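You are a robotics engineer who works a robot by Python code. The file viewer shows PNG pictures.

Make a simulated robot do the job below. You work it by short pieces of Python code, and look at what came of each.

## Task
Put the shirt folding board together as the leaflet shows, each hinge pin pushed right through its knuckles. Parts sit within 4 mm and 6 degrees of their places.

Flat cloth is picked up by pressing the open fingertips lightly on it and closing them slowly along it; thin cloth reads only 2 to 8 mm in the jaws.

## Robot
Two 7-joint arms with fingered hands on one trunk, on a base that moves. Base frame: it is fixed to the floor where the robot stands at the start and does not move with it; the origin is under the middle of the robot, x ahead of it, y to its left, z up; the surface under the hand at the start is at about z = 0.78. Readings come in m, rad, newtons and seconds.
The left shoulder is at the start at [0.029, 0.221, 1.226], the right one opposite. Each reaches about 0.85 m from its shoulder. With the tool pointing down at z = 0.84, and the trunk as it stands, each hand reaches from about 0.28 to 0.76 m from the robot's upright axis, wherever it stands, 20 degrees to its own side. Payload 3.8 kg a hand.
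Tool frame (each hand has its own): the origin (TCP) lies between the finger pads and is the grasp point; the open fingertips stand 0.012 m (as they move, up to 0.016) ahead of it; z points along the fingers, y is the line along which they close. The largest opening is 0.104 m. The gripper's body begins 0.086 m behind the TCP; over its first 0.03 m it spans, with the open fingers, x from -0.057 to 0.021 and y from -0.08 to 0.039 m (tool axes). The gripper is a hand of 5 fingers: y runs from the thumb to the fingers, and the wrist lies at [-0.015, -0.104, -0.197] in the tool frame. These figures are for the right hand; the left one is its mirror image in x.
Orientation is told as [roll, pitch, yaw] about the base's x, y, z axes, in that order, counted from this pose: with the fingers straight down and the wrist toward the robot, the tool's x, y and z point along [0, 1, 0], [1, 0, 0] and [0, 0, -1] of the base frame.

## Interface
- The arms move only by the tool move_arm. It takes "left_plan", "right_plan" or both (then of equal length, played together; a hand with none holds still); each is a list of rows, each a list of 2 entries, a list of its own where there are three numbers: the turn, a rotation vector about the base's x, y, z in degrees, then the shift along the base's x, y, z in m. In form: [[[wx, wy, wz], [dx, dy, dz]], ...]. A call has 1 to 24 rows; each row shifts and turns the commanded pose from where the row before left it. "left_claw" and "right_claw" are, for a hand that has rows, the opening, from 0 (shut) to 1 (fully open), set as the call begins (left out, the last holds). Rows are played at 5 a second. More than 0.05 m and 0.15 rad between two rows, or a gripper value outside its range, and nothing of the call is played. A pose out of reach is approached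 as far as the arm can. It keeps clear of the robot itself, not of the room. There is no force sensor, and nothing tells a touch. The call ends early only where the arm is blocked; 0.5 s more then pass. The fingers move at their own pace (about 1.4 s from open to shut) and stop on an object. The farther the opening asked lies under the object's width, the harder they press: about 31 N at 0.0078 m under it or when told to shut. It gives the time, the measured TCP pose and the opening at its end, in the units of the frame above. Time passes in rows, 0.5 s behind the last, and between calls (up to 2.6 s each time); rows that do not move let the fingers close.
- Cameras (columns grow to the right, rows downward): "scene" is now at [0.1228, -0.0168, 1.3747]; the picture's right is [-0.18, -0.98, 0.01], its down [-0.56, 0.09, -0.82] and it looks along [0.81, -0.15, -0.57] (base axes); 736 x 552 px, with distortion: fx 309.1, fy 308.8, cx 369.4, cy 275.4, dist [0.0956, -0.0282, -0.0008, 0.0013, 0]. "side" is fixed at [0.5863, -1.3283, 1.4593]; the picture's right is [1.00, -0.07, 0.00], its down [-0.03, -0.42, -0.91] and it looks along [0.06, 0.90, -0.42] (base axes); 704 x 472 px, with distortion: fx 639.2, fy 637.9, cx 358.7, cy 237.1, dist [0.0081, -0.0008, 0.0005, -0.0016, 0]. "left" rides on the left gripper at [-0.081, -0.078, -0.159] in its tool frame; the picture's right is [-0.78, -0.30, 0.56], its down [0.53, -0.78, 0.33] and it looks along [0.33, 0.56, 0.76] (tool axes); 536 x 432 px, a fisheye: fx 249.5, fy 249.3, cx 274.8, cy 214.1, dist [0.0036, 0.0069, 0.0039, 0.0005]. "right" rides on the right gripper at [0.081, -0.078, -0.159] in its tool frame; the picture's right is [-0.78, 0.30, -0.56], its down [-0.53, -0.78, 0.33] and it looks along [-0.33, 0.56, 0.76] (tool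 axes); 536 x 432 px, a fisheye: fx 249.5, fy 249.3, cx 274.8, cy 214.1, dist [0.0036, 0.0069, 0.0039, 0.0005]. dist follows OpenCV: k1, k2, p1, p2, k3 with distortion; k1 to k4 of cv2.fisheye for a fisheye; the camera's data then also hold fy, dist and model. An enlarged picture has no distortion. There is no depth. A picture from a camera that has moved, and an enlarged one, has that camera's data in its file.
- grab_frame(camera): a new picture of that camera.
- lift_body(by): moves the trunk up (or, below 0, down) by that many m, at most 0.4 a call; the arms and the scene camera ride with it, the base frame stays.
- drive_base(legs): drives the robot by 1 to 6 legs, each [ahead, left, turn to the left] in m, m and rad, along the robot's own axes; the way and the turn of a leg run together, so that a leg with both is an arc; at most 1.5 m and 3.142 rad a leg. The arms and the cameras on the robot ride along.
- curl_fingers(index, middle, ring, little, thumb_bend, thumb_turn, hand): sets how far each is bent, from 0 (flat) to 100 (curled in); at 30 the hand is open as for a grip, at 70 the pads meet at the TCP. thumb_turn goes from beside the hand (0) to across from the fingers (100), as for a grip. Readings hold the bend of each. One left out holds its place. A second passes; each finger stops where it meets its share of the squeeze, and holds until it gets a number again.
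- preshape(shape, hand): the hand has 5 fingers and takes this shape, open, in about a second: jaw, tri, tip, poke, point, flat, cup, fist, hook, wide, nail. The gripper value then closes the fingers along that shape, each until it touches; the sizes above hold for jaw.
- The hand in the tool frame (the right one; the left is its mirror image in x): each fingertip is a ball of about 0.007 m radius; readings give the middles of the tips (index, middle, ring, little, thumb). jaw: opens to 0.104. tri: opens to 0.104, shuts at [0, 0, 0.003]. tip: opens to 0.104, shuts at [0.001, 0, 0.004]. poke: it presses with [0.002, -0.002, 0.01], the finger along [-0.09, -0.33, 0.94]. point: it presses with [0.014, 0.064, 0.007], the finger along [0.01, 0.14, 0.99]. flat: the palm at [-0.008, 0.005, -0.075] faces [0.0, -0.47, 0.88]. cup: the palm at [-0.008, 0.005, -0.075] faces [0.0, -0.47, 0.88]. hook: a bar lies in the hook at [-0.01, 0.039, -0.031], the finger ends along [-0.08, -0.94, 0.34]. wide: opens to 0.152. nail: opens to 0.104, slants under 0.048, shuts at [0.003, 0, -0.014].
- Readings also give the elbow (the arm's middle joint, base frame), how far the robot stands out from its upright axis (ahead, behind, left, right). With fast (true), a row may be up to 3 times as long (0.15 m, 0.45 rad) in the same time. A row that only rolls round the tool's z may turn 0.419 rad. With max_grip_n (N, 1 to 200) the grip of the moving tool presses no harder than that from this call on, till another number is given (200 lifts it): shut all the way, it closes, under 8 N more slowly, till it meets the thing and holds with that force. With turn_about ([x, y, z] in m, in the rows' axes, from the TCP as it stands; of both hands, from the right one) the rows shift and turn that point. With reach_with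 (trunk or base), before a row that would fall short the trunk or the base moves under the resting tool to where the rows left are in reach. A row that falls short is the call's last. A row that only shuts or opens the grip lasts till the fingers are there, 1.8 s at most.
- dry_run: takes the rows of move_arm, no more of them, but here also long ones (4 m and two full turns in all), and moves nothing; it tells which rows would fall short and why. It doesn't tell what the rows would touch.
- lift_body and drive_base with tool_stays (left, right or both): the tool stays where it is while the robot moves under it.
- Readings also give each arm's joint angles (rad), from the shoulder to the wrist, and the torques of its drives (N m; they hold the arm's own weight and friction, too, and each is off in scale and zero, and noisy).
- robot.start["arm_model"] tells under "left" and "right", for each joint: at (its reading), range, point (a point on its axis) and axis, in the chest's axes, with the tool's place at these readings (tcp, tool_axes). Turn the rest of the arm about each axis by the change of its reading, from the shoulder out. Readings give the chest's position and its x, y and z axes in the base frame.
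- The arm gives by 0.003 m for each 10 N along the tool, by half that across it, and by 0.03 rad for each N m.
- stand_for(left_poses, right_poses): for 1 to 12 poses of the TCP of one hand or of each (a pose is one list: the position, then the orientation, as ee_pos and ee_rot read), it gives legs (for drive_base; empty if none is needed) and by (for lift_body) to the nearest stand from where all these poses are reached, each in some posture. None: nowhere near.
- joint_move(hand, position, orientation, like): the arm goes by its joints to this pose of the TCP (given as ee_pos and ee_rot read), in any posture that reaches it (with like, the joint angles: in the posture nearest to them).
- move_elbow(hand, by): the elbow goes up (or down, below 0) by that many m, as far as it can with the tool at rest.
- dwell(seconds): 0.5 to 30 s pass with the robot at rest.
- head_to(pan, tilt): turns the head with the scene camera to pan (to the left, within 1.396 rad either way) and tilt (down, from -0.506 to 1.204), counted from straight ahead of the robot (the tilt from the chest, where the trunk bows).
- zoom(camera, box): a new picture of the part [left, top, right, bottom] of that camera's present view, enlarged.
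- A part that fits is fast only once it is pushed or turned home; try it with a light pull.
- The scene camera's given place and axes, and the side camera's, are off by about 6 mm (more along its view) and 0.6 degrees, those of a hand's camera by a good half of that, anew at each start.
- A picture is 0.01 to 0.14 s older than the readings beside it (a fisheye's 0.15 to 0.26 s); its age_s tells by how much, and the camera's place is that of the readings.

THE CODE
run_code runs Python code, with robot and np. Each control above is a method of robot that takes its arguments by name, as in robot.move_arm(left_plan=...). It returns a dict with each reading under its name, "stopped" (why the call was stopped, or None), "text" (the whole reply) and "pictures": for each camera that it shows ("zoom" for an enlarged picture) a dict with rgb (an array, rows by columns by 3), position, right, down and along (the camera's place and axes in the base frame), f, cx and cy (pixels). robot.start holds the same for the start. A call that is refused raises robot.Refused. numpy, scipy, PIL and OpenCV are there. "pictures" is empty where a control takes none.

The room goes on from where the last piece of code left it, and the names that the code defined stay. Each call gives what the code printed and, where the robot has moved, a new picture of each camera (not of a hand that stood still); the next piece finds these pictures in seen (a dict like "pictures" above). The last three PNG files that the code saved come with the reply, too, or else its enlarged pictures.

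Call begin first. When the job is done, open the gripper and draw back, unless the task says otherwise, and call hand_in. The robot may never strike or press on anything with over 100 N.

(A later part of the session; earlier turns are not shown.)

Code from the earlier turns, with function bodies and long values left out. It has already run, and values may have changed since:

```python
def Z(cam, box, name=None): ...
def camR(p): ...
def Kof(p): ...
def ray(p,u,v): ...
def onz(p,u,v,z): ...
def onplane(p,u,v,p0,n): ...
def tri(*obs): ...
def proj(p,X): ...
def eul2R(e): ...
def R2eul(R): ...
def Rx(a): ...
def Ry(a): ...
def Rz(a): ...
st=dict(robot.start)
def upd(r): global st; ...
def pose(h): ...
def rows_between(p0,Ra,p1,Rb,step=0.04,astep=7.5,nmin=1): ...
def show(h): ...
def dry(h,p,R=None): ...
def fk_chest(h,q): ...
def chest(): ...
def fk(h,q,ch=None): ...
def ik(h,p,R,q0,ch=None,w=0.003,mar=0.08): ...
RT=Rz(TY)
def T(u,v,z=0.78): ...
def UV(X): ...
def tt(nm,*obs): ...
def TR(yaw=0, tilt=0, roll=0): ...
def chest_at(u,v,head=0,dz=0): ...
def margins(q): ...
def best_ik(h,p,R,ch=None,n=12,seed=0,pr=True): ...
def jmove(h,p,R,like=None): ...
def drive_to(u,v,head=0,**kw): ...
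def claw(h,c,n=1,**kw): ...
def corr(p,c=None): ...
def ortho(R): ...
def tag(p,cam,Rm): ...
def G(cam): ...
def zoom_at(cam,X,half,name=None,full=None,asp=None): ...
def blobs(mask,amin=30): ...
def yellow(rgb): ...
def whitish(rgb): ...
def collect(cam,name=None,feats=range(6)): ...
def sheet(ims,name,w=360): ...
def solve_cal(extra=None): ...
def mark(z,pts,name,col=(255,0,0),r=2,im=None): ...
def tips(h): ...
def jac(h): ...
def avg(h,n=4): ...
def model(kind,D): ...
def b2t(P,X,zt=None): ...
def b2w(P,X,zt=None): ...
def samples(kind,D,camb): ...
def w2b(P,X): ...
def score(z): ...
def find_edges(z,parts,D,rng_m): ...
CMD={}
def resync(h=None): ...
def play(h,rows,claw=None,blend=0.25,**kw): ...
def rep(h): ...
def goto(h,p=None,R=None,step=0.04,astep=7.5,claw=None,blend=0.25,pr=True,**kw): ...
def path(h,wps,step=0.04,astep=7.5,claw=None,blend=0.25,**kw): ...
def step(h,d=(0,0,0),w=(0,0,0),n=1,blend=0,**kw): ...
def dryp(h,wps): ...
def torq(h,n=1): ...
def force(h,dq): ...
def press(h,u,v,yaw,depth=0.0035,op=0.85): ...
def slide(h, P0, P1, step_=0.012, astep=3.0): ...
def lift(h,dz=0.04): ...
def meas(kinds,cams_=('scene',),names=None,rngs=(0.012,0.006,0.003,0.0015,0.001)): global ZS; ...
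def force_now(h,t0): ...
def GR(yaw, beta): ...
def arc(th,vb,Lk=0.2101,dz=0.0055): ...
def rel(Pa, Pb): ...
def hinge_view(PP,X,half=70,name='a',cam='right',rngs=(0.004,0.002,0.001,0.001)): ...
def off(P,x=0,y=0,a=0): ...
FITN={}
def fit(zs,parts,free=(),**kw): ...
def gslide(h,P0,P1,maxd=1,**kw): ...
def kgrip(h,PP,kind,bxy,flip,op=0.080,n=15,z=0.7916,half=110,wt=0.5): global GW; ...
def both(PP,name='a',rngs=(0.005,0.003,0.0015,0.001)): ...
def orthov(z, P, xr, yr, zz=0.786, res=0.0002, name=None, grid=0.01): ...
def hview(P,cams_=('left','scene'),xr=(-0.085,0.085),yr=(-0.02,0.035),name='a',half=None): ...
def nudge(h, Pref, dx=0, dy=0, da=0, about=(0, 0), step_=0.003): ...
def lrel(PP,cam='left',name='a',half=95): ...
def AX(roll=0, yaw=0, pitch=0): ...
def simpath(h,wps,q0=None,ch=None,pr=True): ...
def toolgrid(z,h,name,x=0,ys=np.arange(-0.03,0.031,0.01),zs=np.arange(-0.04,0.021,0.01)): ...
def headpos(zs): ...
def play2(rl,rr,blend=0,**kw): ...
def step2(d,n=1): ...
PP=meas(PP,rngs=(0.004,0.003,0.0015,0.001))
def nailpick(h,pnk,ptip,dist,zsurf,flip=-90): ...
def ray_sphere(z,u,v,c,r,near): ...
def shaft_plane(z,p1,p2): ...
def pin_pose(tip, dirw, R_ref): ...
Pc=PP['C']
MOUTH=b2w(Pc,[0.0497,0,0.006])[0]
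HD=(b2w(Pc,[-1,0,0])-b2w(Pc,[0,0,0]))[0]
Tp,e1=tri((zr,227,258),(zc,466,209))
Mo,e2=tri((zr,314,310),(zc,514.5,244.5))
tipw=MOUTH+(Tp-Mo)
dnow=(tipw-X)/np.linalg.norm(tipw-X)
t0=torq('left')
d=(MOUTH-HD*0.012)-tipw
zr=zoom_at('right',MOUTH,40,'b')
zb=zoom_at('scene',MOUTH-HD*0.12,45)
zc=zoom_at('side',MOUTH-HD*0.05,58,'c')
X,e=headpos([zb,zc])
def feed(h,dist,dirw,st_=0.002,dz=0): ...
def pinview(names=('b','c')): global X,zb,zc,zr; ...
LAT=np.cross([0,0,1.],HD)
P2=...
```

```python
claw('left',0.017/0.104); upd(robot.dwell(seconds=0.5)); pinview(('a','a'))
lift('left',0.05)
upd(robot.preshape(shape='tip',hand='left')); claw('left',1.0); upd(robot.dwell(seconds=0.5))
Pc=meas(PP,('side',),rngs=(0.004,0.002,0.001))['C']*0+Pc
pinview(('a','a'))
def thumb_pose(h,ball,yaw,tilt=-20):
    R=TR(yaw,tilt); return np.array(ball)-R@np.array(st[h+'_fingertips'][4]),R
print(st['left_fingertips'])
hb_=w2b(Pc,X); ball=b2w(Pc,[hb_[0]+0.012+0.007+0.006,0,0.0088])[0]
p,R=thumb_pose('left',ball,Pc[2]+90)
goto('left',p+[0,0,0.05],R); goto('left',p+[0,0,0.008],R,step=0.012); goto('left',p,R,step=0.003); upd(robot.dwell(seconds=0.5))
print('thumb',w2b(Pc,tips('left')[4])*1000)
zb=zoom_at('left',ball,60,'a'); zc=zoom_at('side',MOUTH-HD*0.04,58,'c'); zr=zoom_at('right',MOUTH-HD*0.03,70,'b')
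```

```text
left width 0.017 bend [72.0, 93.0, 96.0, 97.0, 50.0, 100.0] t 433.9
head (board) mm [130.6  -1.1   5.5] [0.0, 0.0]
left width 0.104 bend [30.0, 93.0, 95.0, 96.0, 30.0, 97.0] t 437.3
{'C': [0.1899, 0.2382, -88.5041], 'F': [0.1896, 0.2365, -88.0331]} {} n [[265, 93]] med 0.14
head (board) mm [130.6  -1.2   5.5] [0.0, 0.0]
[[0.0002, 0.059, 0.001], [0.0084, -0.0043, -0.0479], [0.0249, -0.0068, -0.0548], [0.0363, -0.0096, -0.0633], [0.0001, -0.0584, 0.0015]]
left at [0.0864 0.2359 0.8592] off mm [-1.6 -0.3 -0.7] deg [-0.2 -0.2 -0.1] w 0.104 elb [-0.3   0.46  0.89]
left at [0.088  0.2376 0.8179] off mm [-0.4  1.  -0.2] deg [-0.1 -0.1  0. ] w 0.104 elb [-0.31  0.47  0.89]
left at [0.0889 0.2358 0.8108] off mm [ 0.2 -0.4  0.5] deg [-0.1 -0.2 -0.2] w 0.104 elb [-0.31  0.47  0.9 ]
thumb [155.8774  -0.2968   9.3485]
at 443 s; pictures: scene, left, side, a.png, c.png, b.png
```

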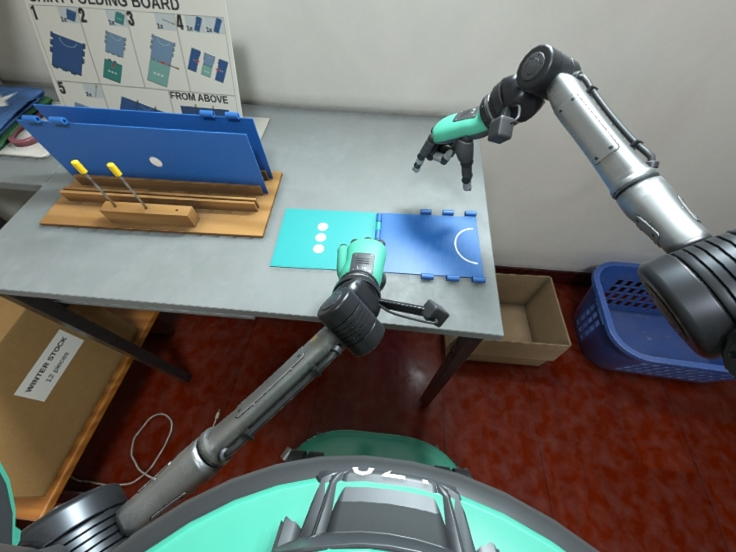

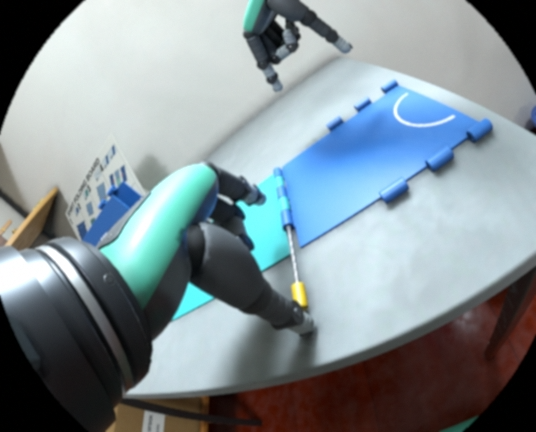

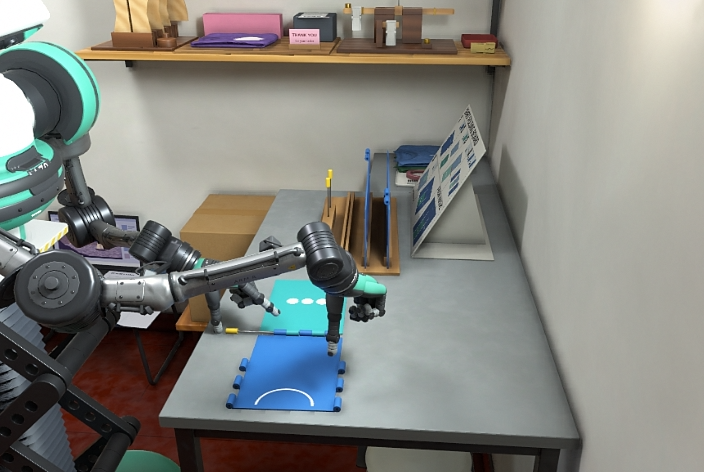

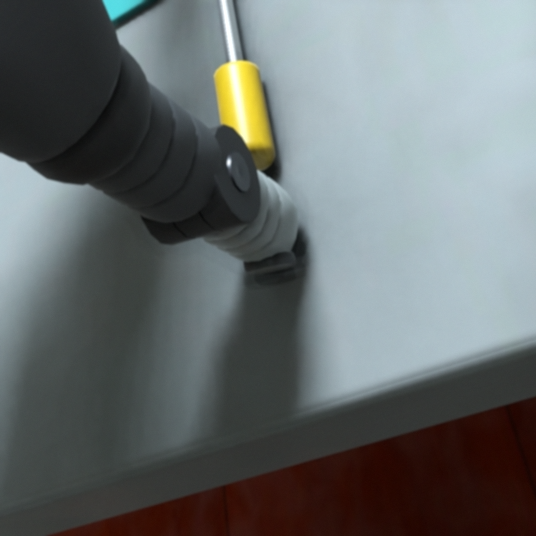

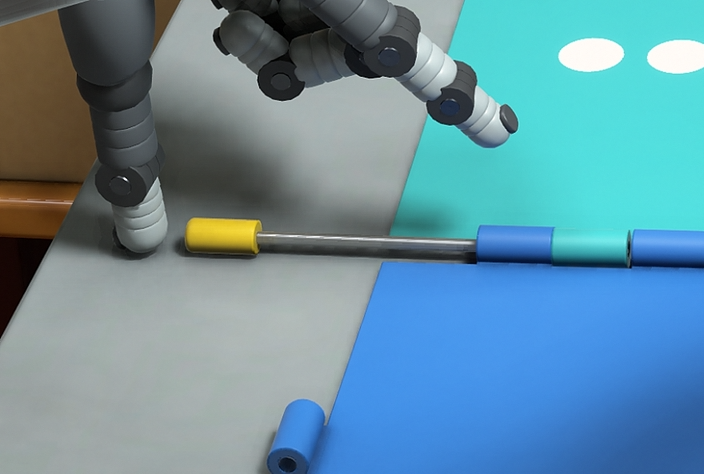

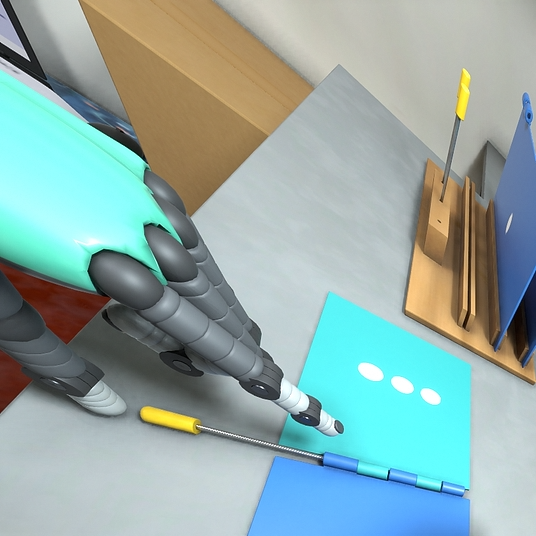

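```python
def headside(P,name=None):
    z=zoom_at('side',MOUTH-HD*0.02,58,name); b=max(blobs(yellow(z['rgb']),100),key=lambda b:b[2]); return w2b(P,onz(z,b[0],b[1],0.7858))*1000
t0=torq('left'); C0=meas(PP,('side',),rngs=(0.004,0.002,0.001))['C']
for i in range(5):
    feed('left',0.012,HD,st_=0.003); P2=meas(PP,('side',),rngs=(0.004,0.002,0.001)); print('head',headside(P2['C'],'c').round(1),'board moved',rel(C0,P2['C']),force_now('left',t0))
    if abs(rel(C0,P2['C'])[0])>1.0: break
zr=zoom_at('right',MOUTH,60,'b')
```

```text
{'C': [0.1899, 0.2382, -88.5064], 'F': [0.1897, 0.2365, -87.8768]} {} n [[265, 126]] med 0.15
left at [0.1016 0.2356 0.8109] off mm [ 1.  -0.8  0.6] deg [ 0.  -0.1 -0.1] w 0.104 elb [-0.3   0.47  0.9 ]
{'C': [0.1899, 0.2382, -88.5034], 'F': [0.1897, 0.2365, -87.8864]} {} n [[265, 122]] med 0.15
head [123.8  -1.3   5.8] board moved [0.   0.01 0.  ] [ 0.8 -0.8 -0.2]
left at [0.1124 0.2352 0.8094] off mm [-0.3 -1.5 -0.9] deg [-0.1  0.   0. ] w 0.104 elb [-0.29  0.46  0.9 ]
{'C': [0.1899, 0.2382, -88.5066], 'F': [0.1898, 0.2365, -87.8883]} {} n [[264, 119]] med 0.15
head [112.7  -0.3   5.8] board moved [-0.01  0.01 -0.  ] [-0.2 -0.6  0.7]
left at [0.1255 0.2356 0.8109] off mm [ 0.8 -1.4  0.6] deg [-0.2 -0.  -0.1] w 0.0978 elb [-0.28  0.46  0.9 ]
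{'C': [0.1899, 0.2382, -88.5073], 'F': [0.1897, 0.2365, -87.9699]} {} n [[265, 109]] med 0.14
head [96.   0.6  5.8] board moved [-0.01 -0.   -0.  ] [-1.2 -0.4  0.9]
left at [0.1361 0.2368 0.8103] off mm [-0.6 -0.5 -0. ] deg [-0.  0. -0.] w 0.0983 elb [-0.27  0.46  0.9 ]
{'C': [0.1899, 0.2382, -88.5043], 'F': [0.1897, 0.2365, -87.9839]} {} n [[268, 95]] med 0.14
head [84.3  0.7  5.8] board moved [ 0.   -0.04  0.  ] [-2.7 -0.5  0.3]
left at [0.15   0.236  0.8111] off mm [ 1.3 -1.5  0.8] deg [-0.1 -0.2  0. ] w 0.1019 elb [-0.26  0.46  0.9 ]
{'C': [0.1899, 0.2382, -88.5088], 'F': [0.1897, 0.2366, -88.0002]} {} n [[264, 95]] med 0.14
head [75.7  0.3  5.8] board moved [-0.01 -0.05 -0.  ] [-4.3  0.1  0.9]
at 453 s; pictures: scene, left, side, c.png, b.png
```

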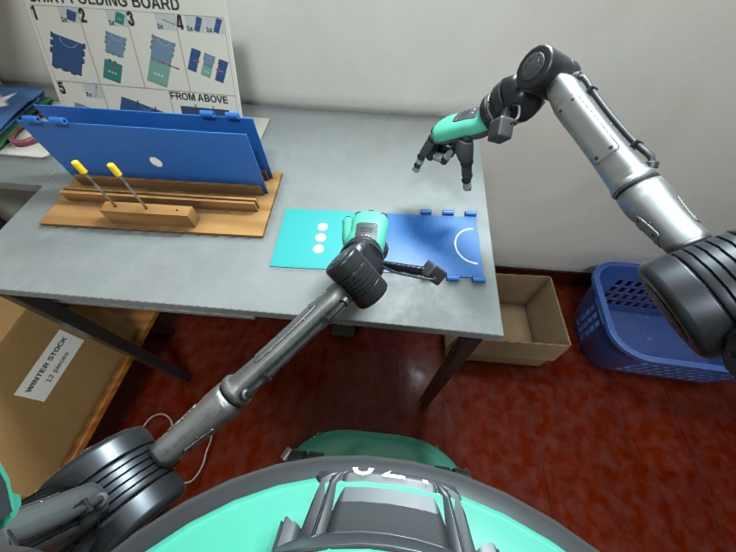

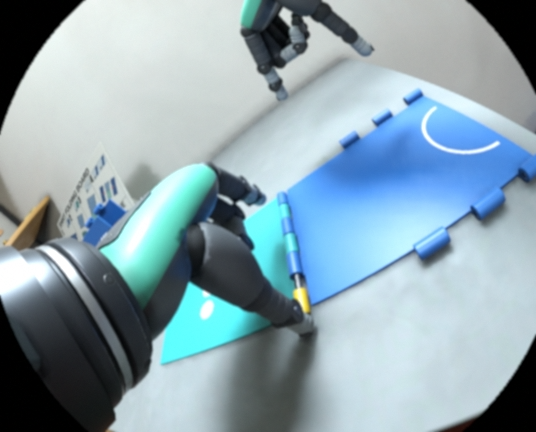

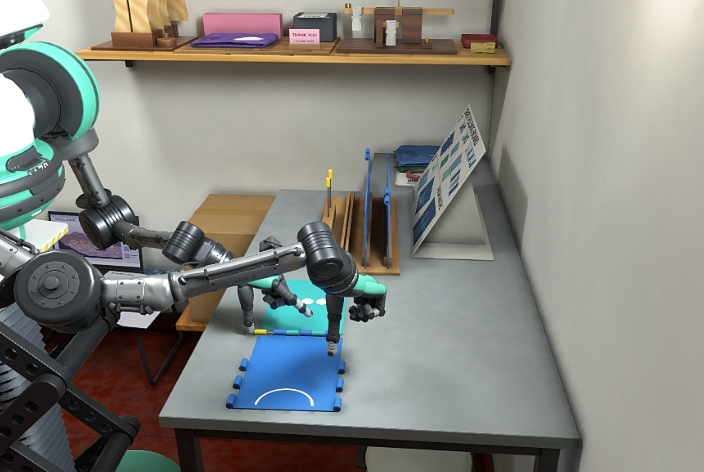

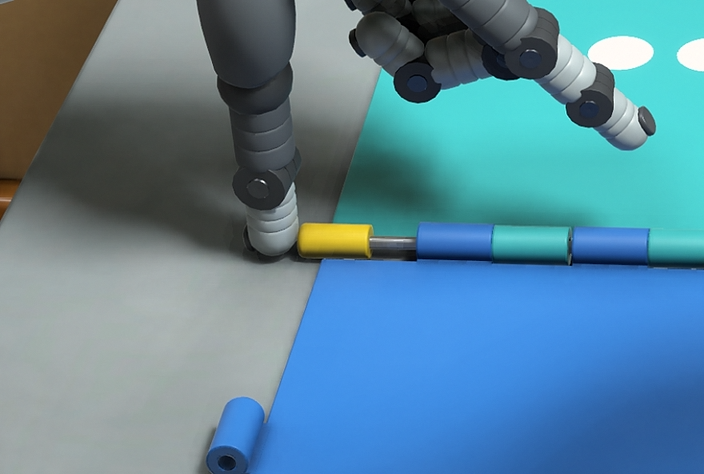

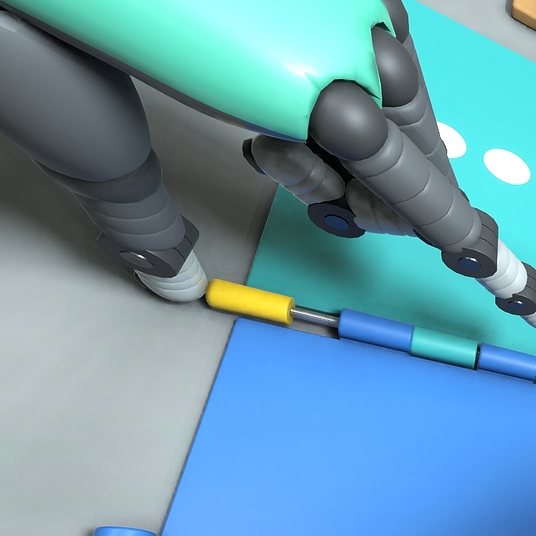

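```python
for i in range(7):
    feed('left',0.003,HD,st_=0.0015,dz=0.0003 if i<2 else 0); P2=meas(PP,('side',),rngs=(0.004,0.002,0.001)); hs=headside(P2['C'],'c'); print('head',hs.round(1),'board moved',rel(C0,P2['C']),force_now('left',t0),st['left_fingertips'][4])
    if abs(rel(C0,P2['C'])[0])>1.0: break
zr=zoom_at('right',MOUTH,45,'b')
```

```text
left at [0.1522 0.2359 0.8111] off mm [ 0.5 -1.8  0.5] deg [-0.1 -0.2  0. ] w 0.1019 elb [-0.26  0.46  0.9 ]
{'C': [0.1899, 0.2382, -88.5076], 'F': [0.1897, 0.2367, -87.9783]} {} n [[266, 95]] med 0.14
head [72.6  0.2  5.8] board moved [-0.   -0.05 -0.  ] [-4.3 -0.1  0.3] [0.0003, -0.0596, 0.0022]
left at [0.1551 0.2375 0.8092] off mm [ 0.4 -0.2 -1.7] deg [-0.1  0.1  0. ] w 0.1019 elb [-0.25  0.46  0.9 ]
{'C': [0.1899, 0.2382, -88.5138], 'F': [0.1897, 0.2366, -87.9538]} {} n [[264, 95]] med 0.14
head [70.1  0.2  5.8] board moved [-0.02 -0.06 -0.01] [-4.9  0.2  0.1] [0.0003, -0.0596, 0.0022]
left at [0.1589 0.2369 0.8094] off mm [ 1.3 -0.8 -1.5] deg [-0.1 -0.2 -0. ] w 0.1019 elb [-0.25  0.46  0.9 ]
{'C': [0.1899, 0.2382, -88.5162], 'F': [0.1897, 0.2366, -87.9876]} {} n [[267, 93]] med 0.14
head [66.1  0.1  5.8] board moved [-0.03 -0.06 -0.01] [-6.4  0.   1.1] [0.0003, -0.0596, 0.0022]
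left at [0.1616 0.2371 0.8108] off mm [ 1.  -0.7 -0.1] deg [-0.  -0.  -0.1] w 0.1019 elb [-0.24  0.47  0.9 ]
{'C': [0.1899, 0.2382, -88.5129], 'F': [0.1897, 0.2367, -87.946]} {} n [[268, 94]] med 0.14
head [63.9  0.1  5.8] board moved [-0.02 -0.05 -0.01] [-6.   0.4  0.5] [0.0003, -0.0596, 0.0022]
left at [0.1644 0.2362 0.8105] off mm [ 0.7 -1.7 -0.4] deg [-0.1 -0.   0. ] w 0.1019 elb [-0.25  0.46  0.9 ]
{'C': [0.19, 0.2383, -88.5307], 'F': [0.1899, 0.2368, -87.8222]} {} n [[262, 99]] med 0.14
head [61.   0.1  5.8] board moved [-0.07 -0.07 -0.02] [-6.   0.1  0.7] [0.0003, -0.0596, 0.0022]
left at [0.1662 0.2363 0.8106] off mm [-0.5 -1.6 -0.3] deg [-0.1 -0.   0. ] w 0.1002 elb [-0.24  0.46  0.9 ]
{'C': [0.1911, 0.2384, -88.8293], 'F': [0.1911, 0.2374, -87.7596]} {} n [[267, 99]] med 0.14
head [61.   0.1  5.8] board moved [-1.26 -0.21 -0.32] [-5.9 -0.   0.6] [-0.001, -0.0596, 0.0007]
at 461 s; pictures: scene, left, side, c.png, b.png
```

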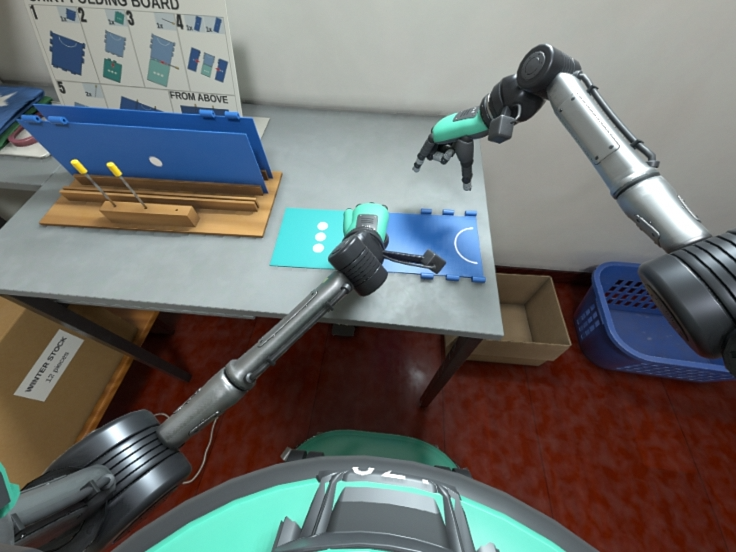

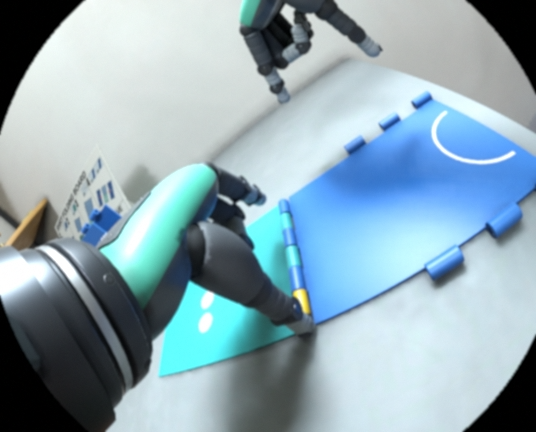

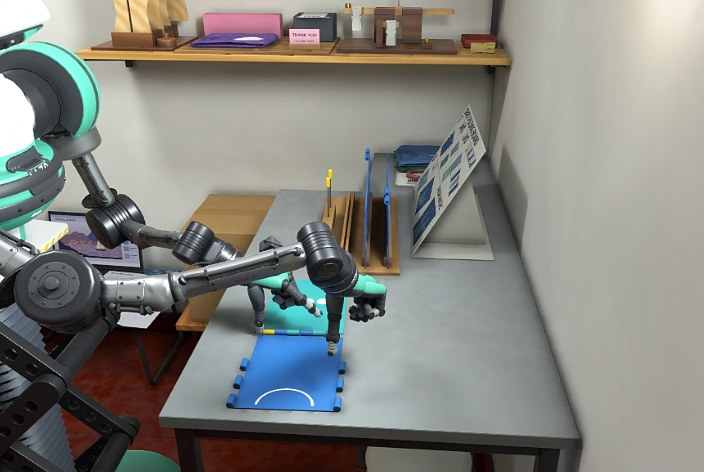

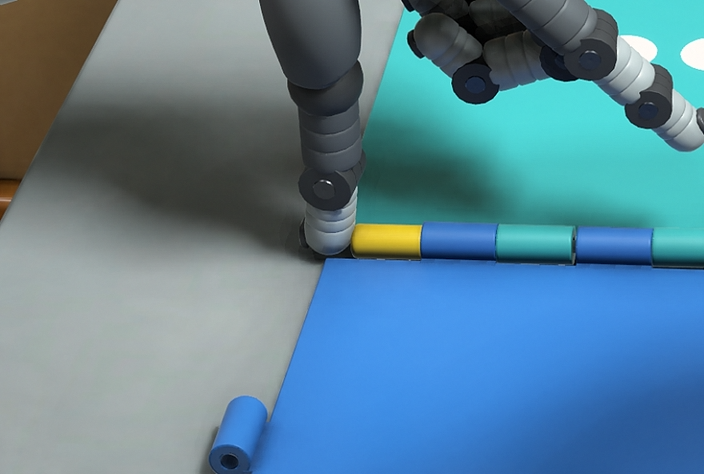

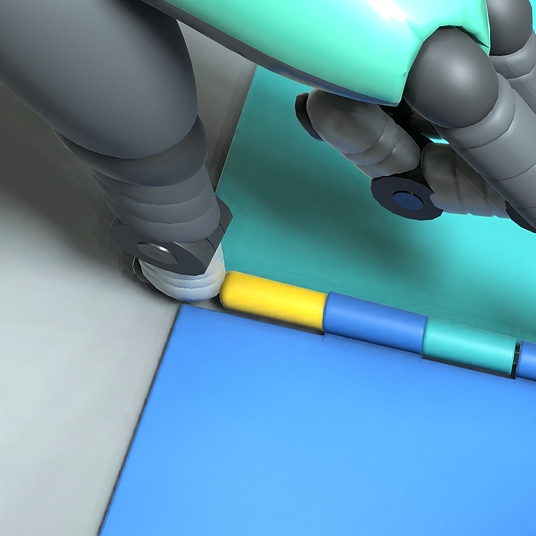

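```python
resync()
step('left', d=tuple(-0.008*HD), n=2)
lift('left',0.05)
rep('left'); rep('right')
```

```text
left at [0.1597 0.238  0.8598] off mm [ 1.1  0.6 -0.7] deg [-0.1 -0.  -0.1] w 0.1011 elb [-0.23  0.46  0.9 ]
right at [0.2915 0.1195 0.8709] off mm [ 0.1  0.  -0.1] deg [0. 0. 0.] w 0.0935 elb [-0.05 -0.08  1.05]
at 463 s; pictures: scene, left, side
```

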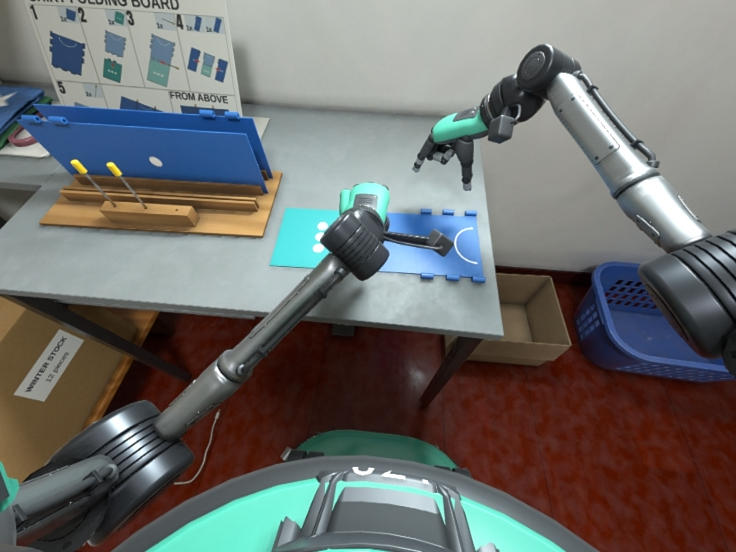

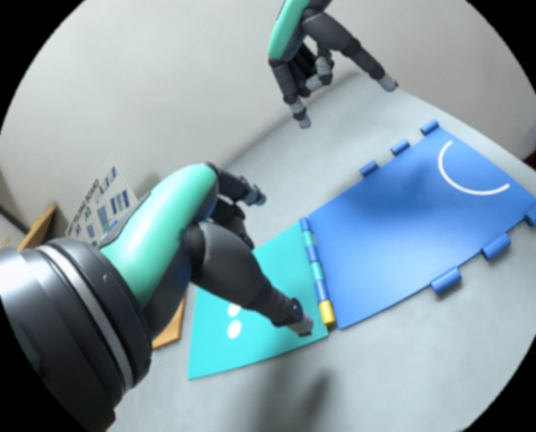

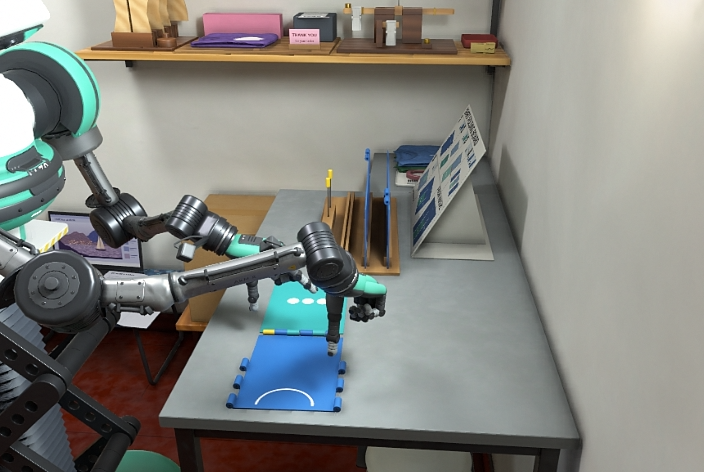

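```python
z1=Z('scene',[20,0,250,130],'a'); z2=Z('scene',[10,90,300,250],'b'); z3=Z('side',[300,90,520,290],'c')
```

```text
at 463 s; pictures: a.png, b.png, c.png
```

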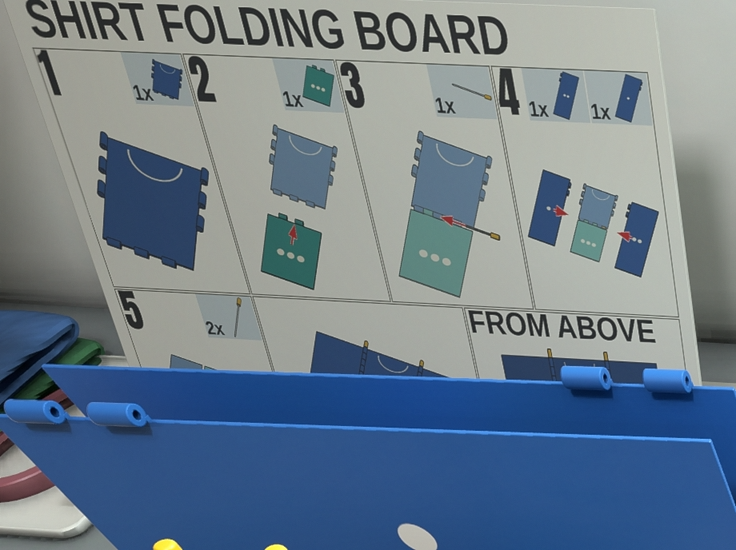

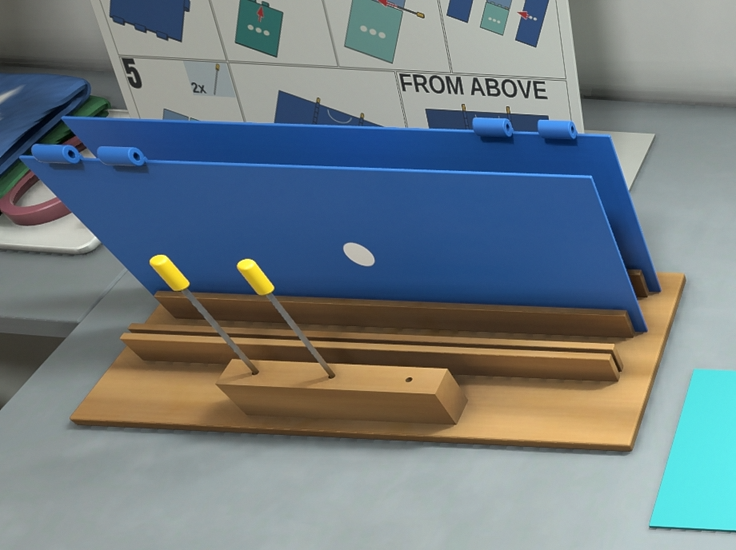

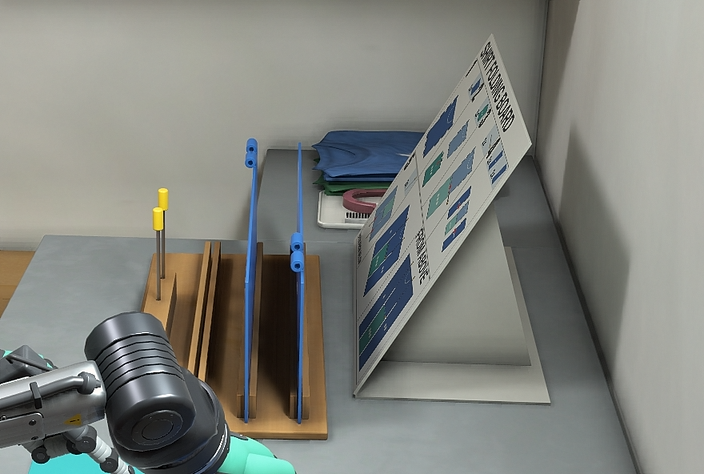

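```python
path('left',[(T(0.12,0.28,0.96),TR(0,-10)),(T(0.02,0.56,1.02),TR(-10,0))])
goto('right',T(0.20,-0.02,0.92),TR(75))
PP=both({'C':np.array([0.1911,0.2384,-88.83]),'F':np.array([0.1911,0.2374,-87.76])})
P=PP['C']; gp=b2t(P,[0.08485,0.1743,0])[0]; print(gp)
wps=[]
P1=np.array([0.33,0.145,-180.])
for s in np.linspace(0,1,5):
    Ps=P+(P1-P)*s; g=b2t(Ps,[0.08485,0.1743,0])[0]; wps.append((T(g[0],g[1],0.7916),TR(Ps[2]+180)))
dryp('right',wps); simpath('right',wps)
```

```text
left at [0.0202 0.5618 1.0197] off mm [ 0.1  1.4 -0.2] deg [-0.  -0.  -0.2] w 0.1012 elb [-0.31  0.64  0.99]
right at [ 0.1989 -0.0203  0.9191] off mm [-0.8 -0.2 -0.7] deg [ 0.3 -0.  -0.1] w 0.0935 elb [-0.12 -0.2   1.04]
{'C': [0.1908, 0.239, -88.9324], 'F': [0.1899, 0.2389, -87.9174]} {} n [[269, 133]] med 0.11
  rel F [0.94 0.15 1.01]
[0.1092 0.0632 0.78  ]
every row is in reach
[ 0.61  0.68 -0.67  1.6   1.4  -1.32 -1.11] err 0.000 0.000 elb [-0.17 -0.19  0.99] wrist [ 0.13 -0.04  0.99]
[ 0.41  0.74 -0.61  1.88  1.13 -1.12 -0.59] err 0.000 0.002 elb [-0.21 -0.2   0.98] wrist [ 0.06 -0.02  0.99]
[ 0.3   0.6  -0.61  2.02  0.64 -1.14 -0.04] err 0.000 0.002 elb [-0.23 -0.17  0.94] wrist [0.02 0.04 0.99]
[ 0.31  0.32 -0.68  1.94  0.16 -1.28  0.38] err 0.000 0.001 elb [-0.22 -0.09  0.91] wrist [0.01 0.12 0.99]
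[ 0.45  0.02 -0.73  1.63 -0.18 -1.4   0.74] err 0.000 0.001 elb [-0.18 -0.    0.92] wrist [0.05 0.21 0.99]
at 467 s; pictures: scene, right, left, side, a.png
```

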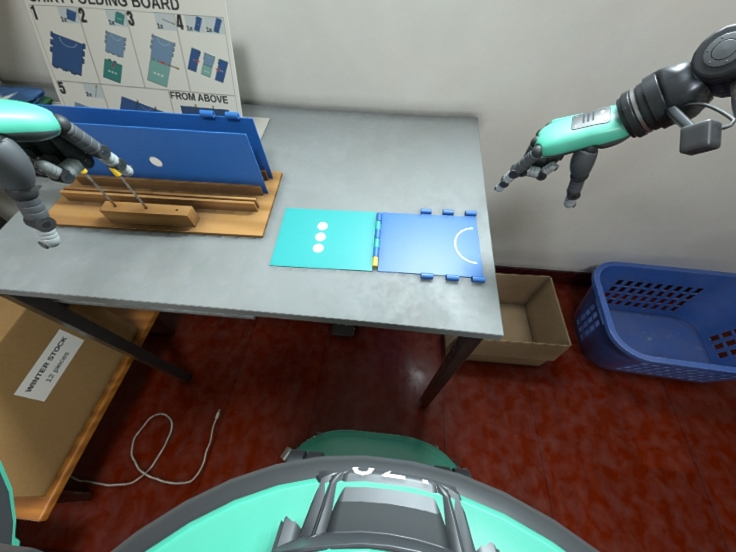

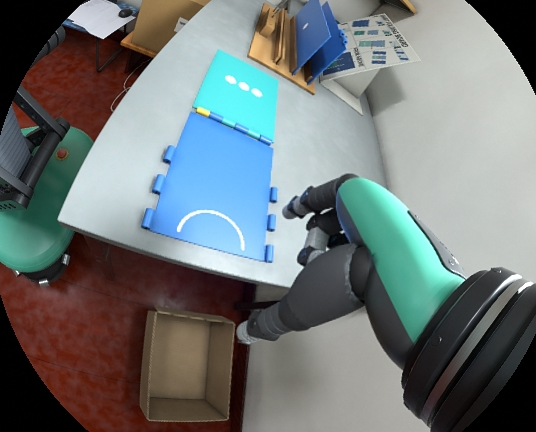

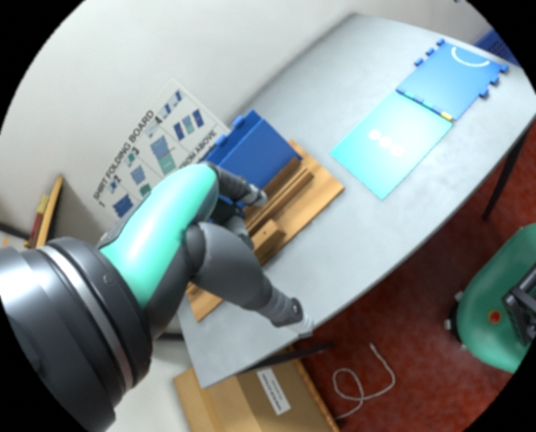

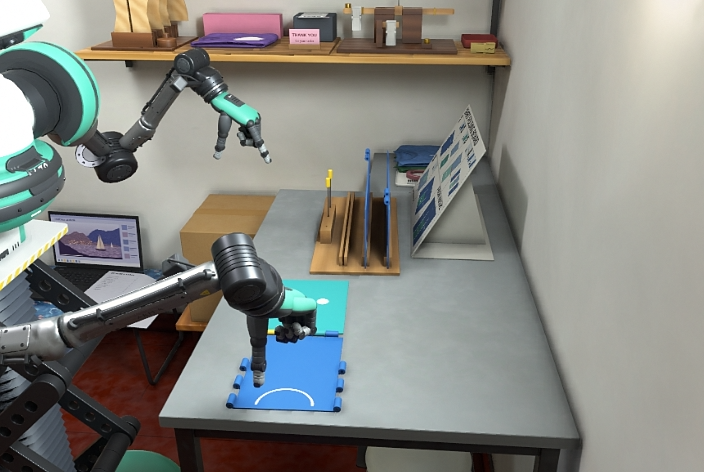

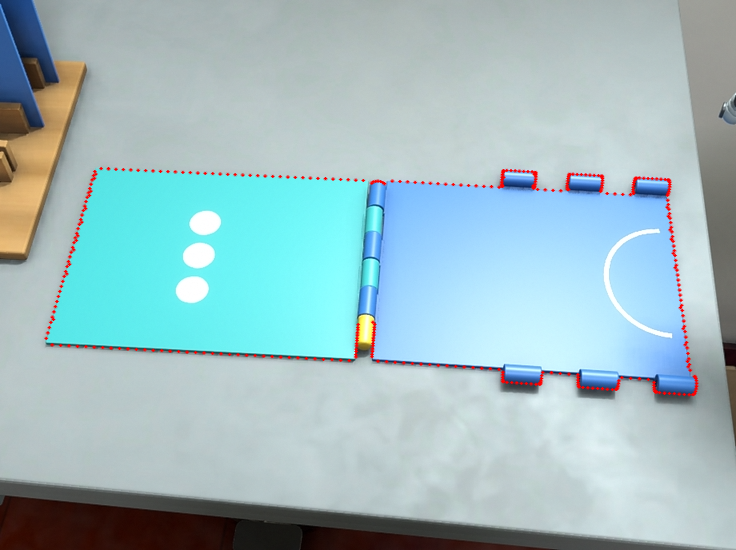

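```python
kgrip('right',PP,'C',(0.08485,0.1743),180,n=18)
print(GW); zoom_at('right',pose('right')[0],90,'a')
```

```text
right width 0.0812 bend [39.0, 93.0, 95.0, 96.0, 38.0, 99.0] t 470.9
{'C': [0.1873, 0.2361, -89.0233], 'F': [0.1871, 0.2379, -88.3786]} {} n [[138, 12]] med 0.13
hand camera differs mm [-3.8 -2.8  0. ] {'C': 137, 'F': 5}
right at [0.1063 0.0606 0.7919] off mm [-1.  -0.7  0.3] deg [-0.2  0.1 -0.1] w 0.0812 elb [-0.17 -0.19  0.99]
[-0.3 -0.5  0.9]
right width 0.0647 bend [46.0, 97.0, 98.0, 99.0, 44.0, 100.0] t 474.2
right width 0.0646 bend [46.0, 99.0, 100.0, 100.0, 44.0, 100.0] t 474.5
0.0646
at 475 s; pictures: scene, right, side, a.png
```

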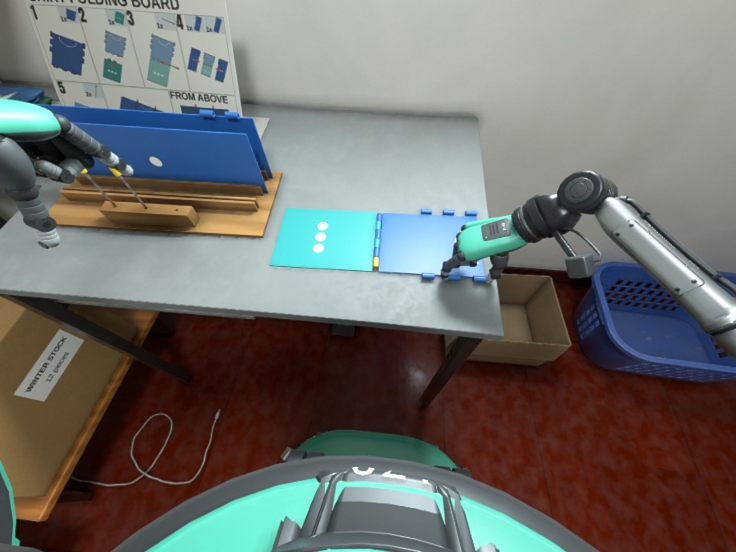

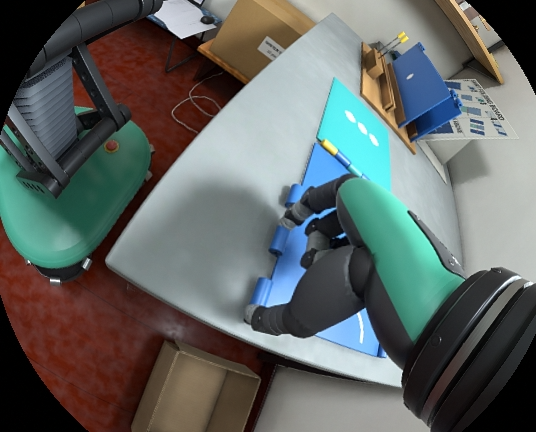

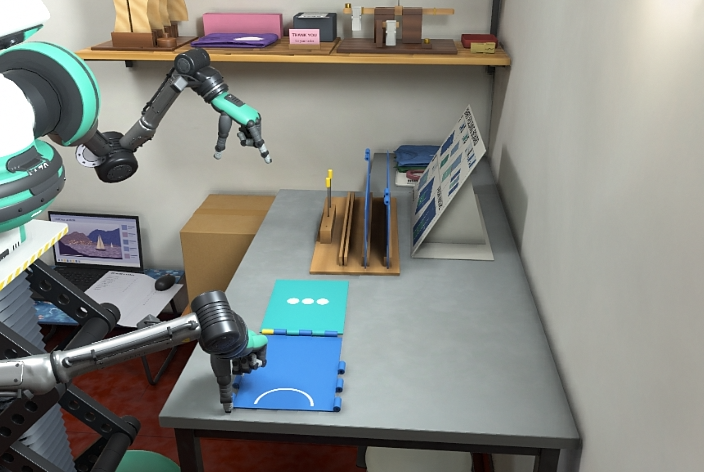

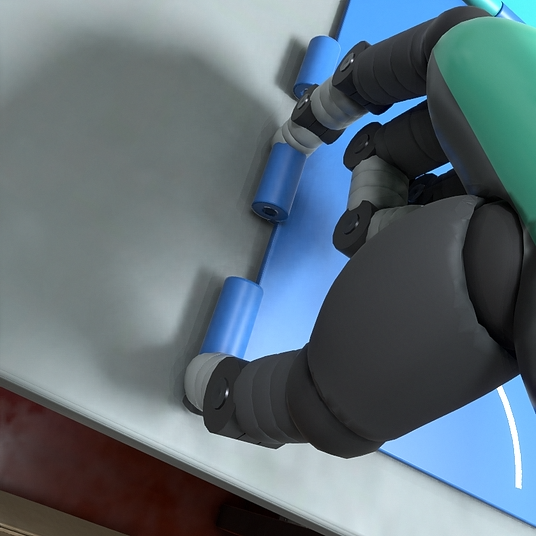

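```python
Pa=PP['C'].copy(); Pb=np.array([0.33,0.145,-180.])
Ps=lambda s:Pa+(Pb-Pa)*s
gslide('right',Ps(0),Ps(0.05),step_=0.006,astep=1.5)
gslide('right',Ps(0.05),Ps(0.15),step_=0.006,astep=1.5)
print(Ps(0.15))
PP=meas({'C':Ps(0.15),'F':Ps(0.15)},names='a'); print(FITN)
```

```text
right at [0.0993 0.0622 0.7921] off mm [-1.1 -1.6  0.5] deg [0.  0.2 0.2] w 0.0641 elb [-0.18 -0.2   0.98]
right at [0.0879 0.0716 0.7931] off mm [-0.6 -0.4  1.5] deg [0.1 0.3 0.4] w 0.0641 elb [-0.2  -0.21  0.98]
[   0.2117    0.2249 -102.5925]
{'C': [0.2123, 0.2218, -103.1608], 'F': [0.2112, 0.222, -101.9355]} {} n [[282, 123]] med 0.15
{'C': 282, 'F': 123}
at 477 s; pictures: scene, right, side, a.png
```

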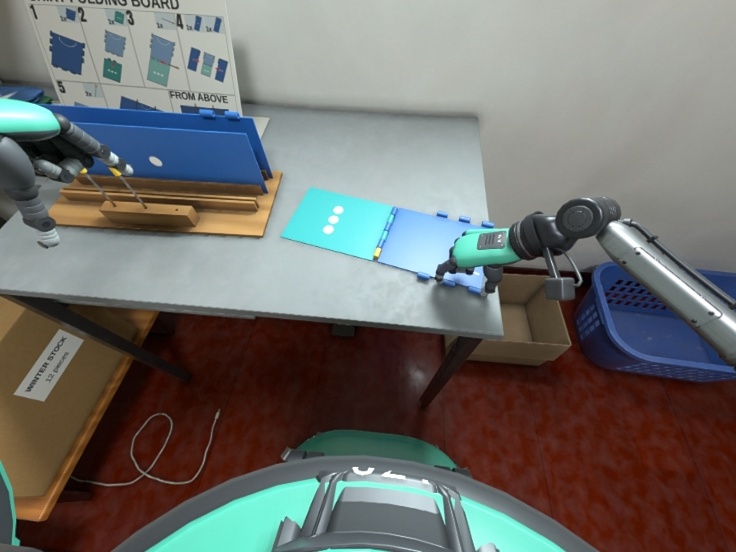

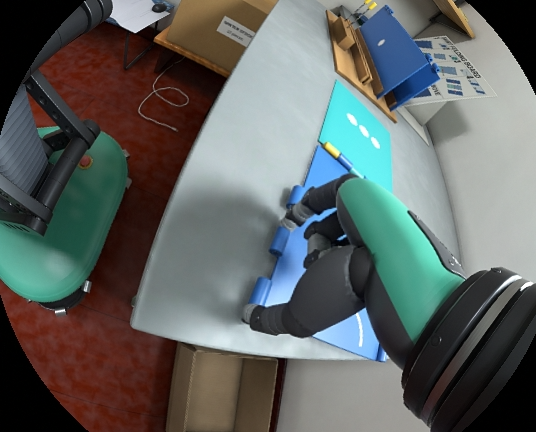

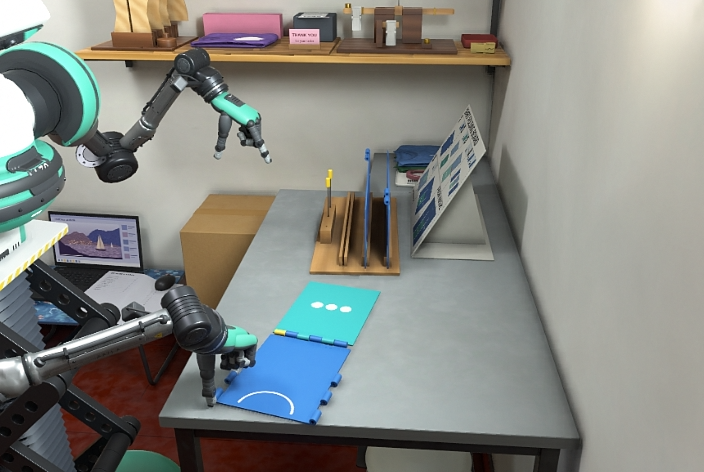

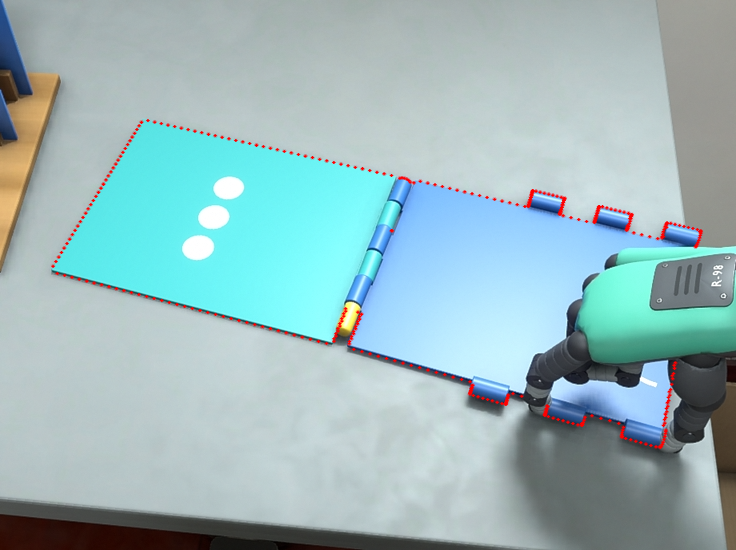

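```python
s0=0.15
for s in (0.3,0.45,0.6,0.75,0.9,1.0):
    gslide('right',Ps(s0),Ps(s),step_=0.008,astep=2.0)
    d=Ps(s)-Ps(s0); s0=s
    PP=meas({k:v+d for k,v in PP.items()},names='a',rngs=(0.006,0.003,0.0015,0.001))
    e=PP['C']-Ps(s); print('  err',e.round(4),FITN)
    if abs(e[2])>4 or np.hypot(*e[:2])>0.015: break
```

```text
right at [0.0774 0.0931 0.7925] off mm [0.6 1.9 0.9] deg [0.  0.2 0.1] w 0.0641 elb [-0.22 -0.21  0.98]
{'C': [0.2323, 0.2117, -116.0184], 'F': [0.2308, 0.2119, -114.7142]} {} n [[273, 118]] med 0.21
  err [-0.0002  0.0009  0.2342] {'C': 265, 'F': 118}
right at [0.0722 0.1175 0.792 ] off mm [-1.6  0.2  0.4] deg [-0.  -0.1  0. ] w 0.0641 elb [-0.23 -0.19  0.96]
{'C': [0.2515, 0.1983, -129.4946], 'F': [0.2503, 0.1986, -128.1105]} {} n [[184, 115]] med 0.12
  err [-0.0019  0.0016  0.4182] {'C': 185, 'F': 115}
right at [0.0789 0.1488 0.794 ] off mm [-2.1  0.9  2.4] deg [0.1 0.1 0.1] w 0.0641 elb [-0.23 -0.15  0.94]
{'C': [0.272, 0.1852, -143.0736], 'F': [0.2713, 0.1858, -141.9298]} {} n [[139, 121]] med 0.09
  err [-0.0023  0.0026  0.4993] {'C': 135, 'F': 120}
right at [0.0992 0.1806 0.7926] off mm [0.  0.2 1. ] deg [ 0.1 -0.   0.5] w 0.0642 elb [-0.22 -0.11  0.92]
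{'C': [0.2932, 0.1772, -154.9746], 'F': [0.2929, 0.1781, -153.6882]} {} n [[125, 126]] med 0.13
  err [-0.002   0.0087  2.2585] {'C': 125, 'F': 130}
right at [0.1271 0.2134 0.7907] off mm [-1.3  1.1 -0.9] deg [-0.1 -0.   0.2] w 0.0636 elb [-0.19 -0.06  0.92]
{'C': [0.3132, 0.1559, -171.5427], 'F': [0.3129, 0.1572, -170.1702]} {} n [[159, 160]] med 0.13
  err [-0.0029  0.0015 -0.6495] {'C': 158, 'F': 165}
right at [0.1534 0.2317 0.7916] off mm [-0.4 -0.1  0. ] deg [ 0.  -0.1  0.1] w 0.0636 elb [-0.16 -0.03  0.93]
{'C': [0.3276, 0.1479, -180.2493], 'F': [0.3276, 0.1492, -178.7691]} {} n [[158, 178]] med 0.13
  err [-0.0024  0.0029 -0.2493] {'C': 159, 'F': 179}
at 488 s; pictures: scene, right, side, a.png
```

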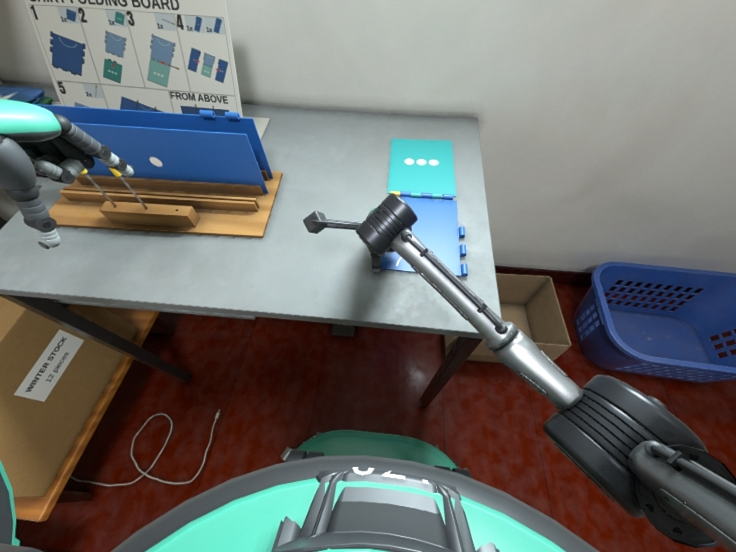

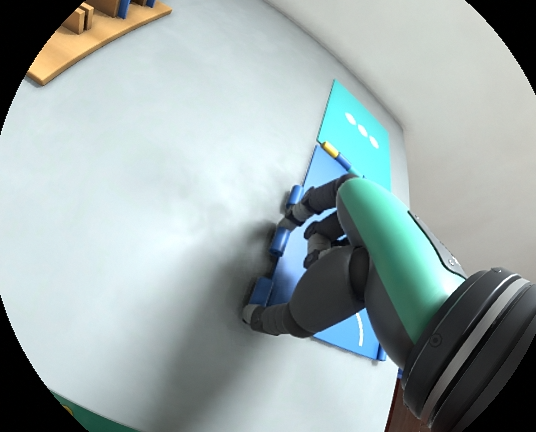

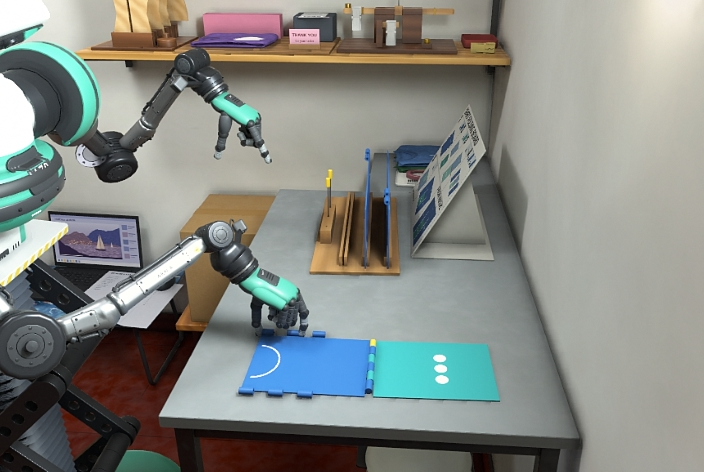

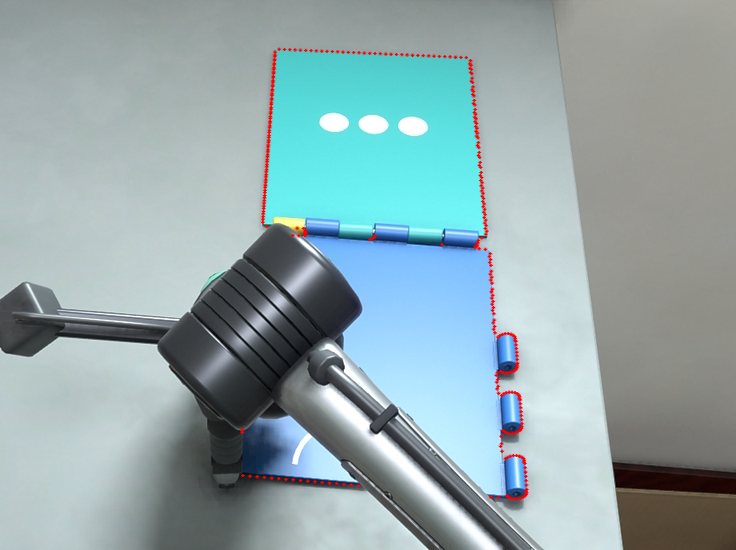

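```python
claw('right',0.080/0.104); claw('right',0.080/0.104); lift('right',0.06)
goto('right',T(0.10,0.02,0.97),TR(40))
goto('left',T(-0.02,0.66,1.10),TR(-10))
PP=both(PP)
zb=Z('scene',[180,90,290,200],'b'); zb=tag(zb,'scene',G('scene')['Rm'])
zc=Z('side',[335,135,415,285],'c'); zc=tag(zc,'side',G('side')['Rm'])
```

```text
right width 0.0799 bend [39.0, 93.0, 96.0, 97.0, 39.0, 99.0] t 489.5
right width 0.0799 bend [39.0, 93.0, 95.0, 96.0, 39.0, 99.0] t 489.8
right at [0.0969 0.0176 0.9692] off mm [-2.3 -1.8 -0.6] deg [0.3 0.  0. ] w 0.0799 elb [-0.21 -0.24  1.01]
left at [-0.0213  0.6611  1.0998] off mm [-1.   0.8 -0.1] deg [ 0.  -0.1 -0.3] w 0.1012 elb [-0.34  0.68  1.05]
{'C': [0.3269, 0.1485, -180.187], 'F': [0.3275, 0.1493, -178.8504]} {} n [[288, 183]] med 0.13
  rel F [ 0.79 -0.67  1.34]
at 494 s; pictures: scene, right, left, side, a.png, b.png, c.png
```

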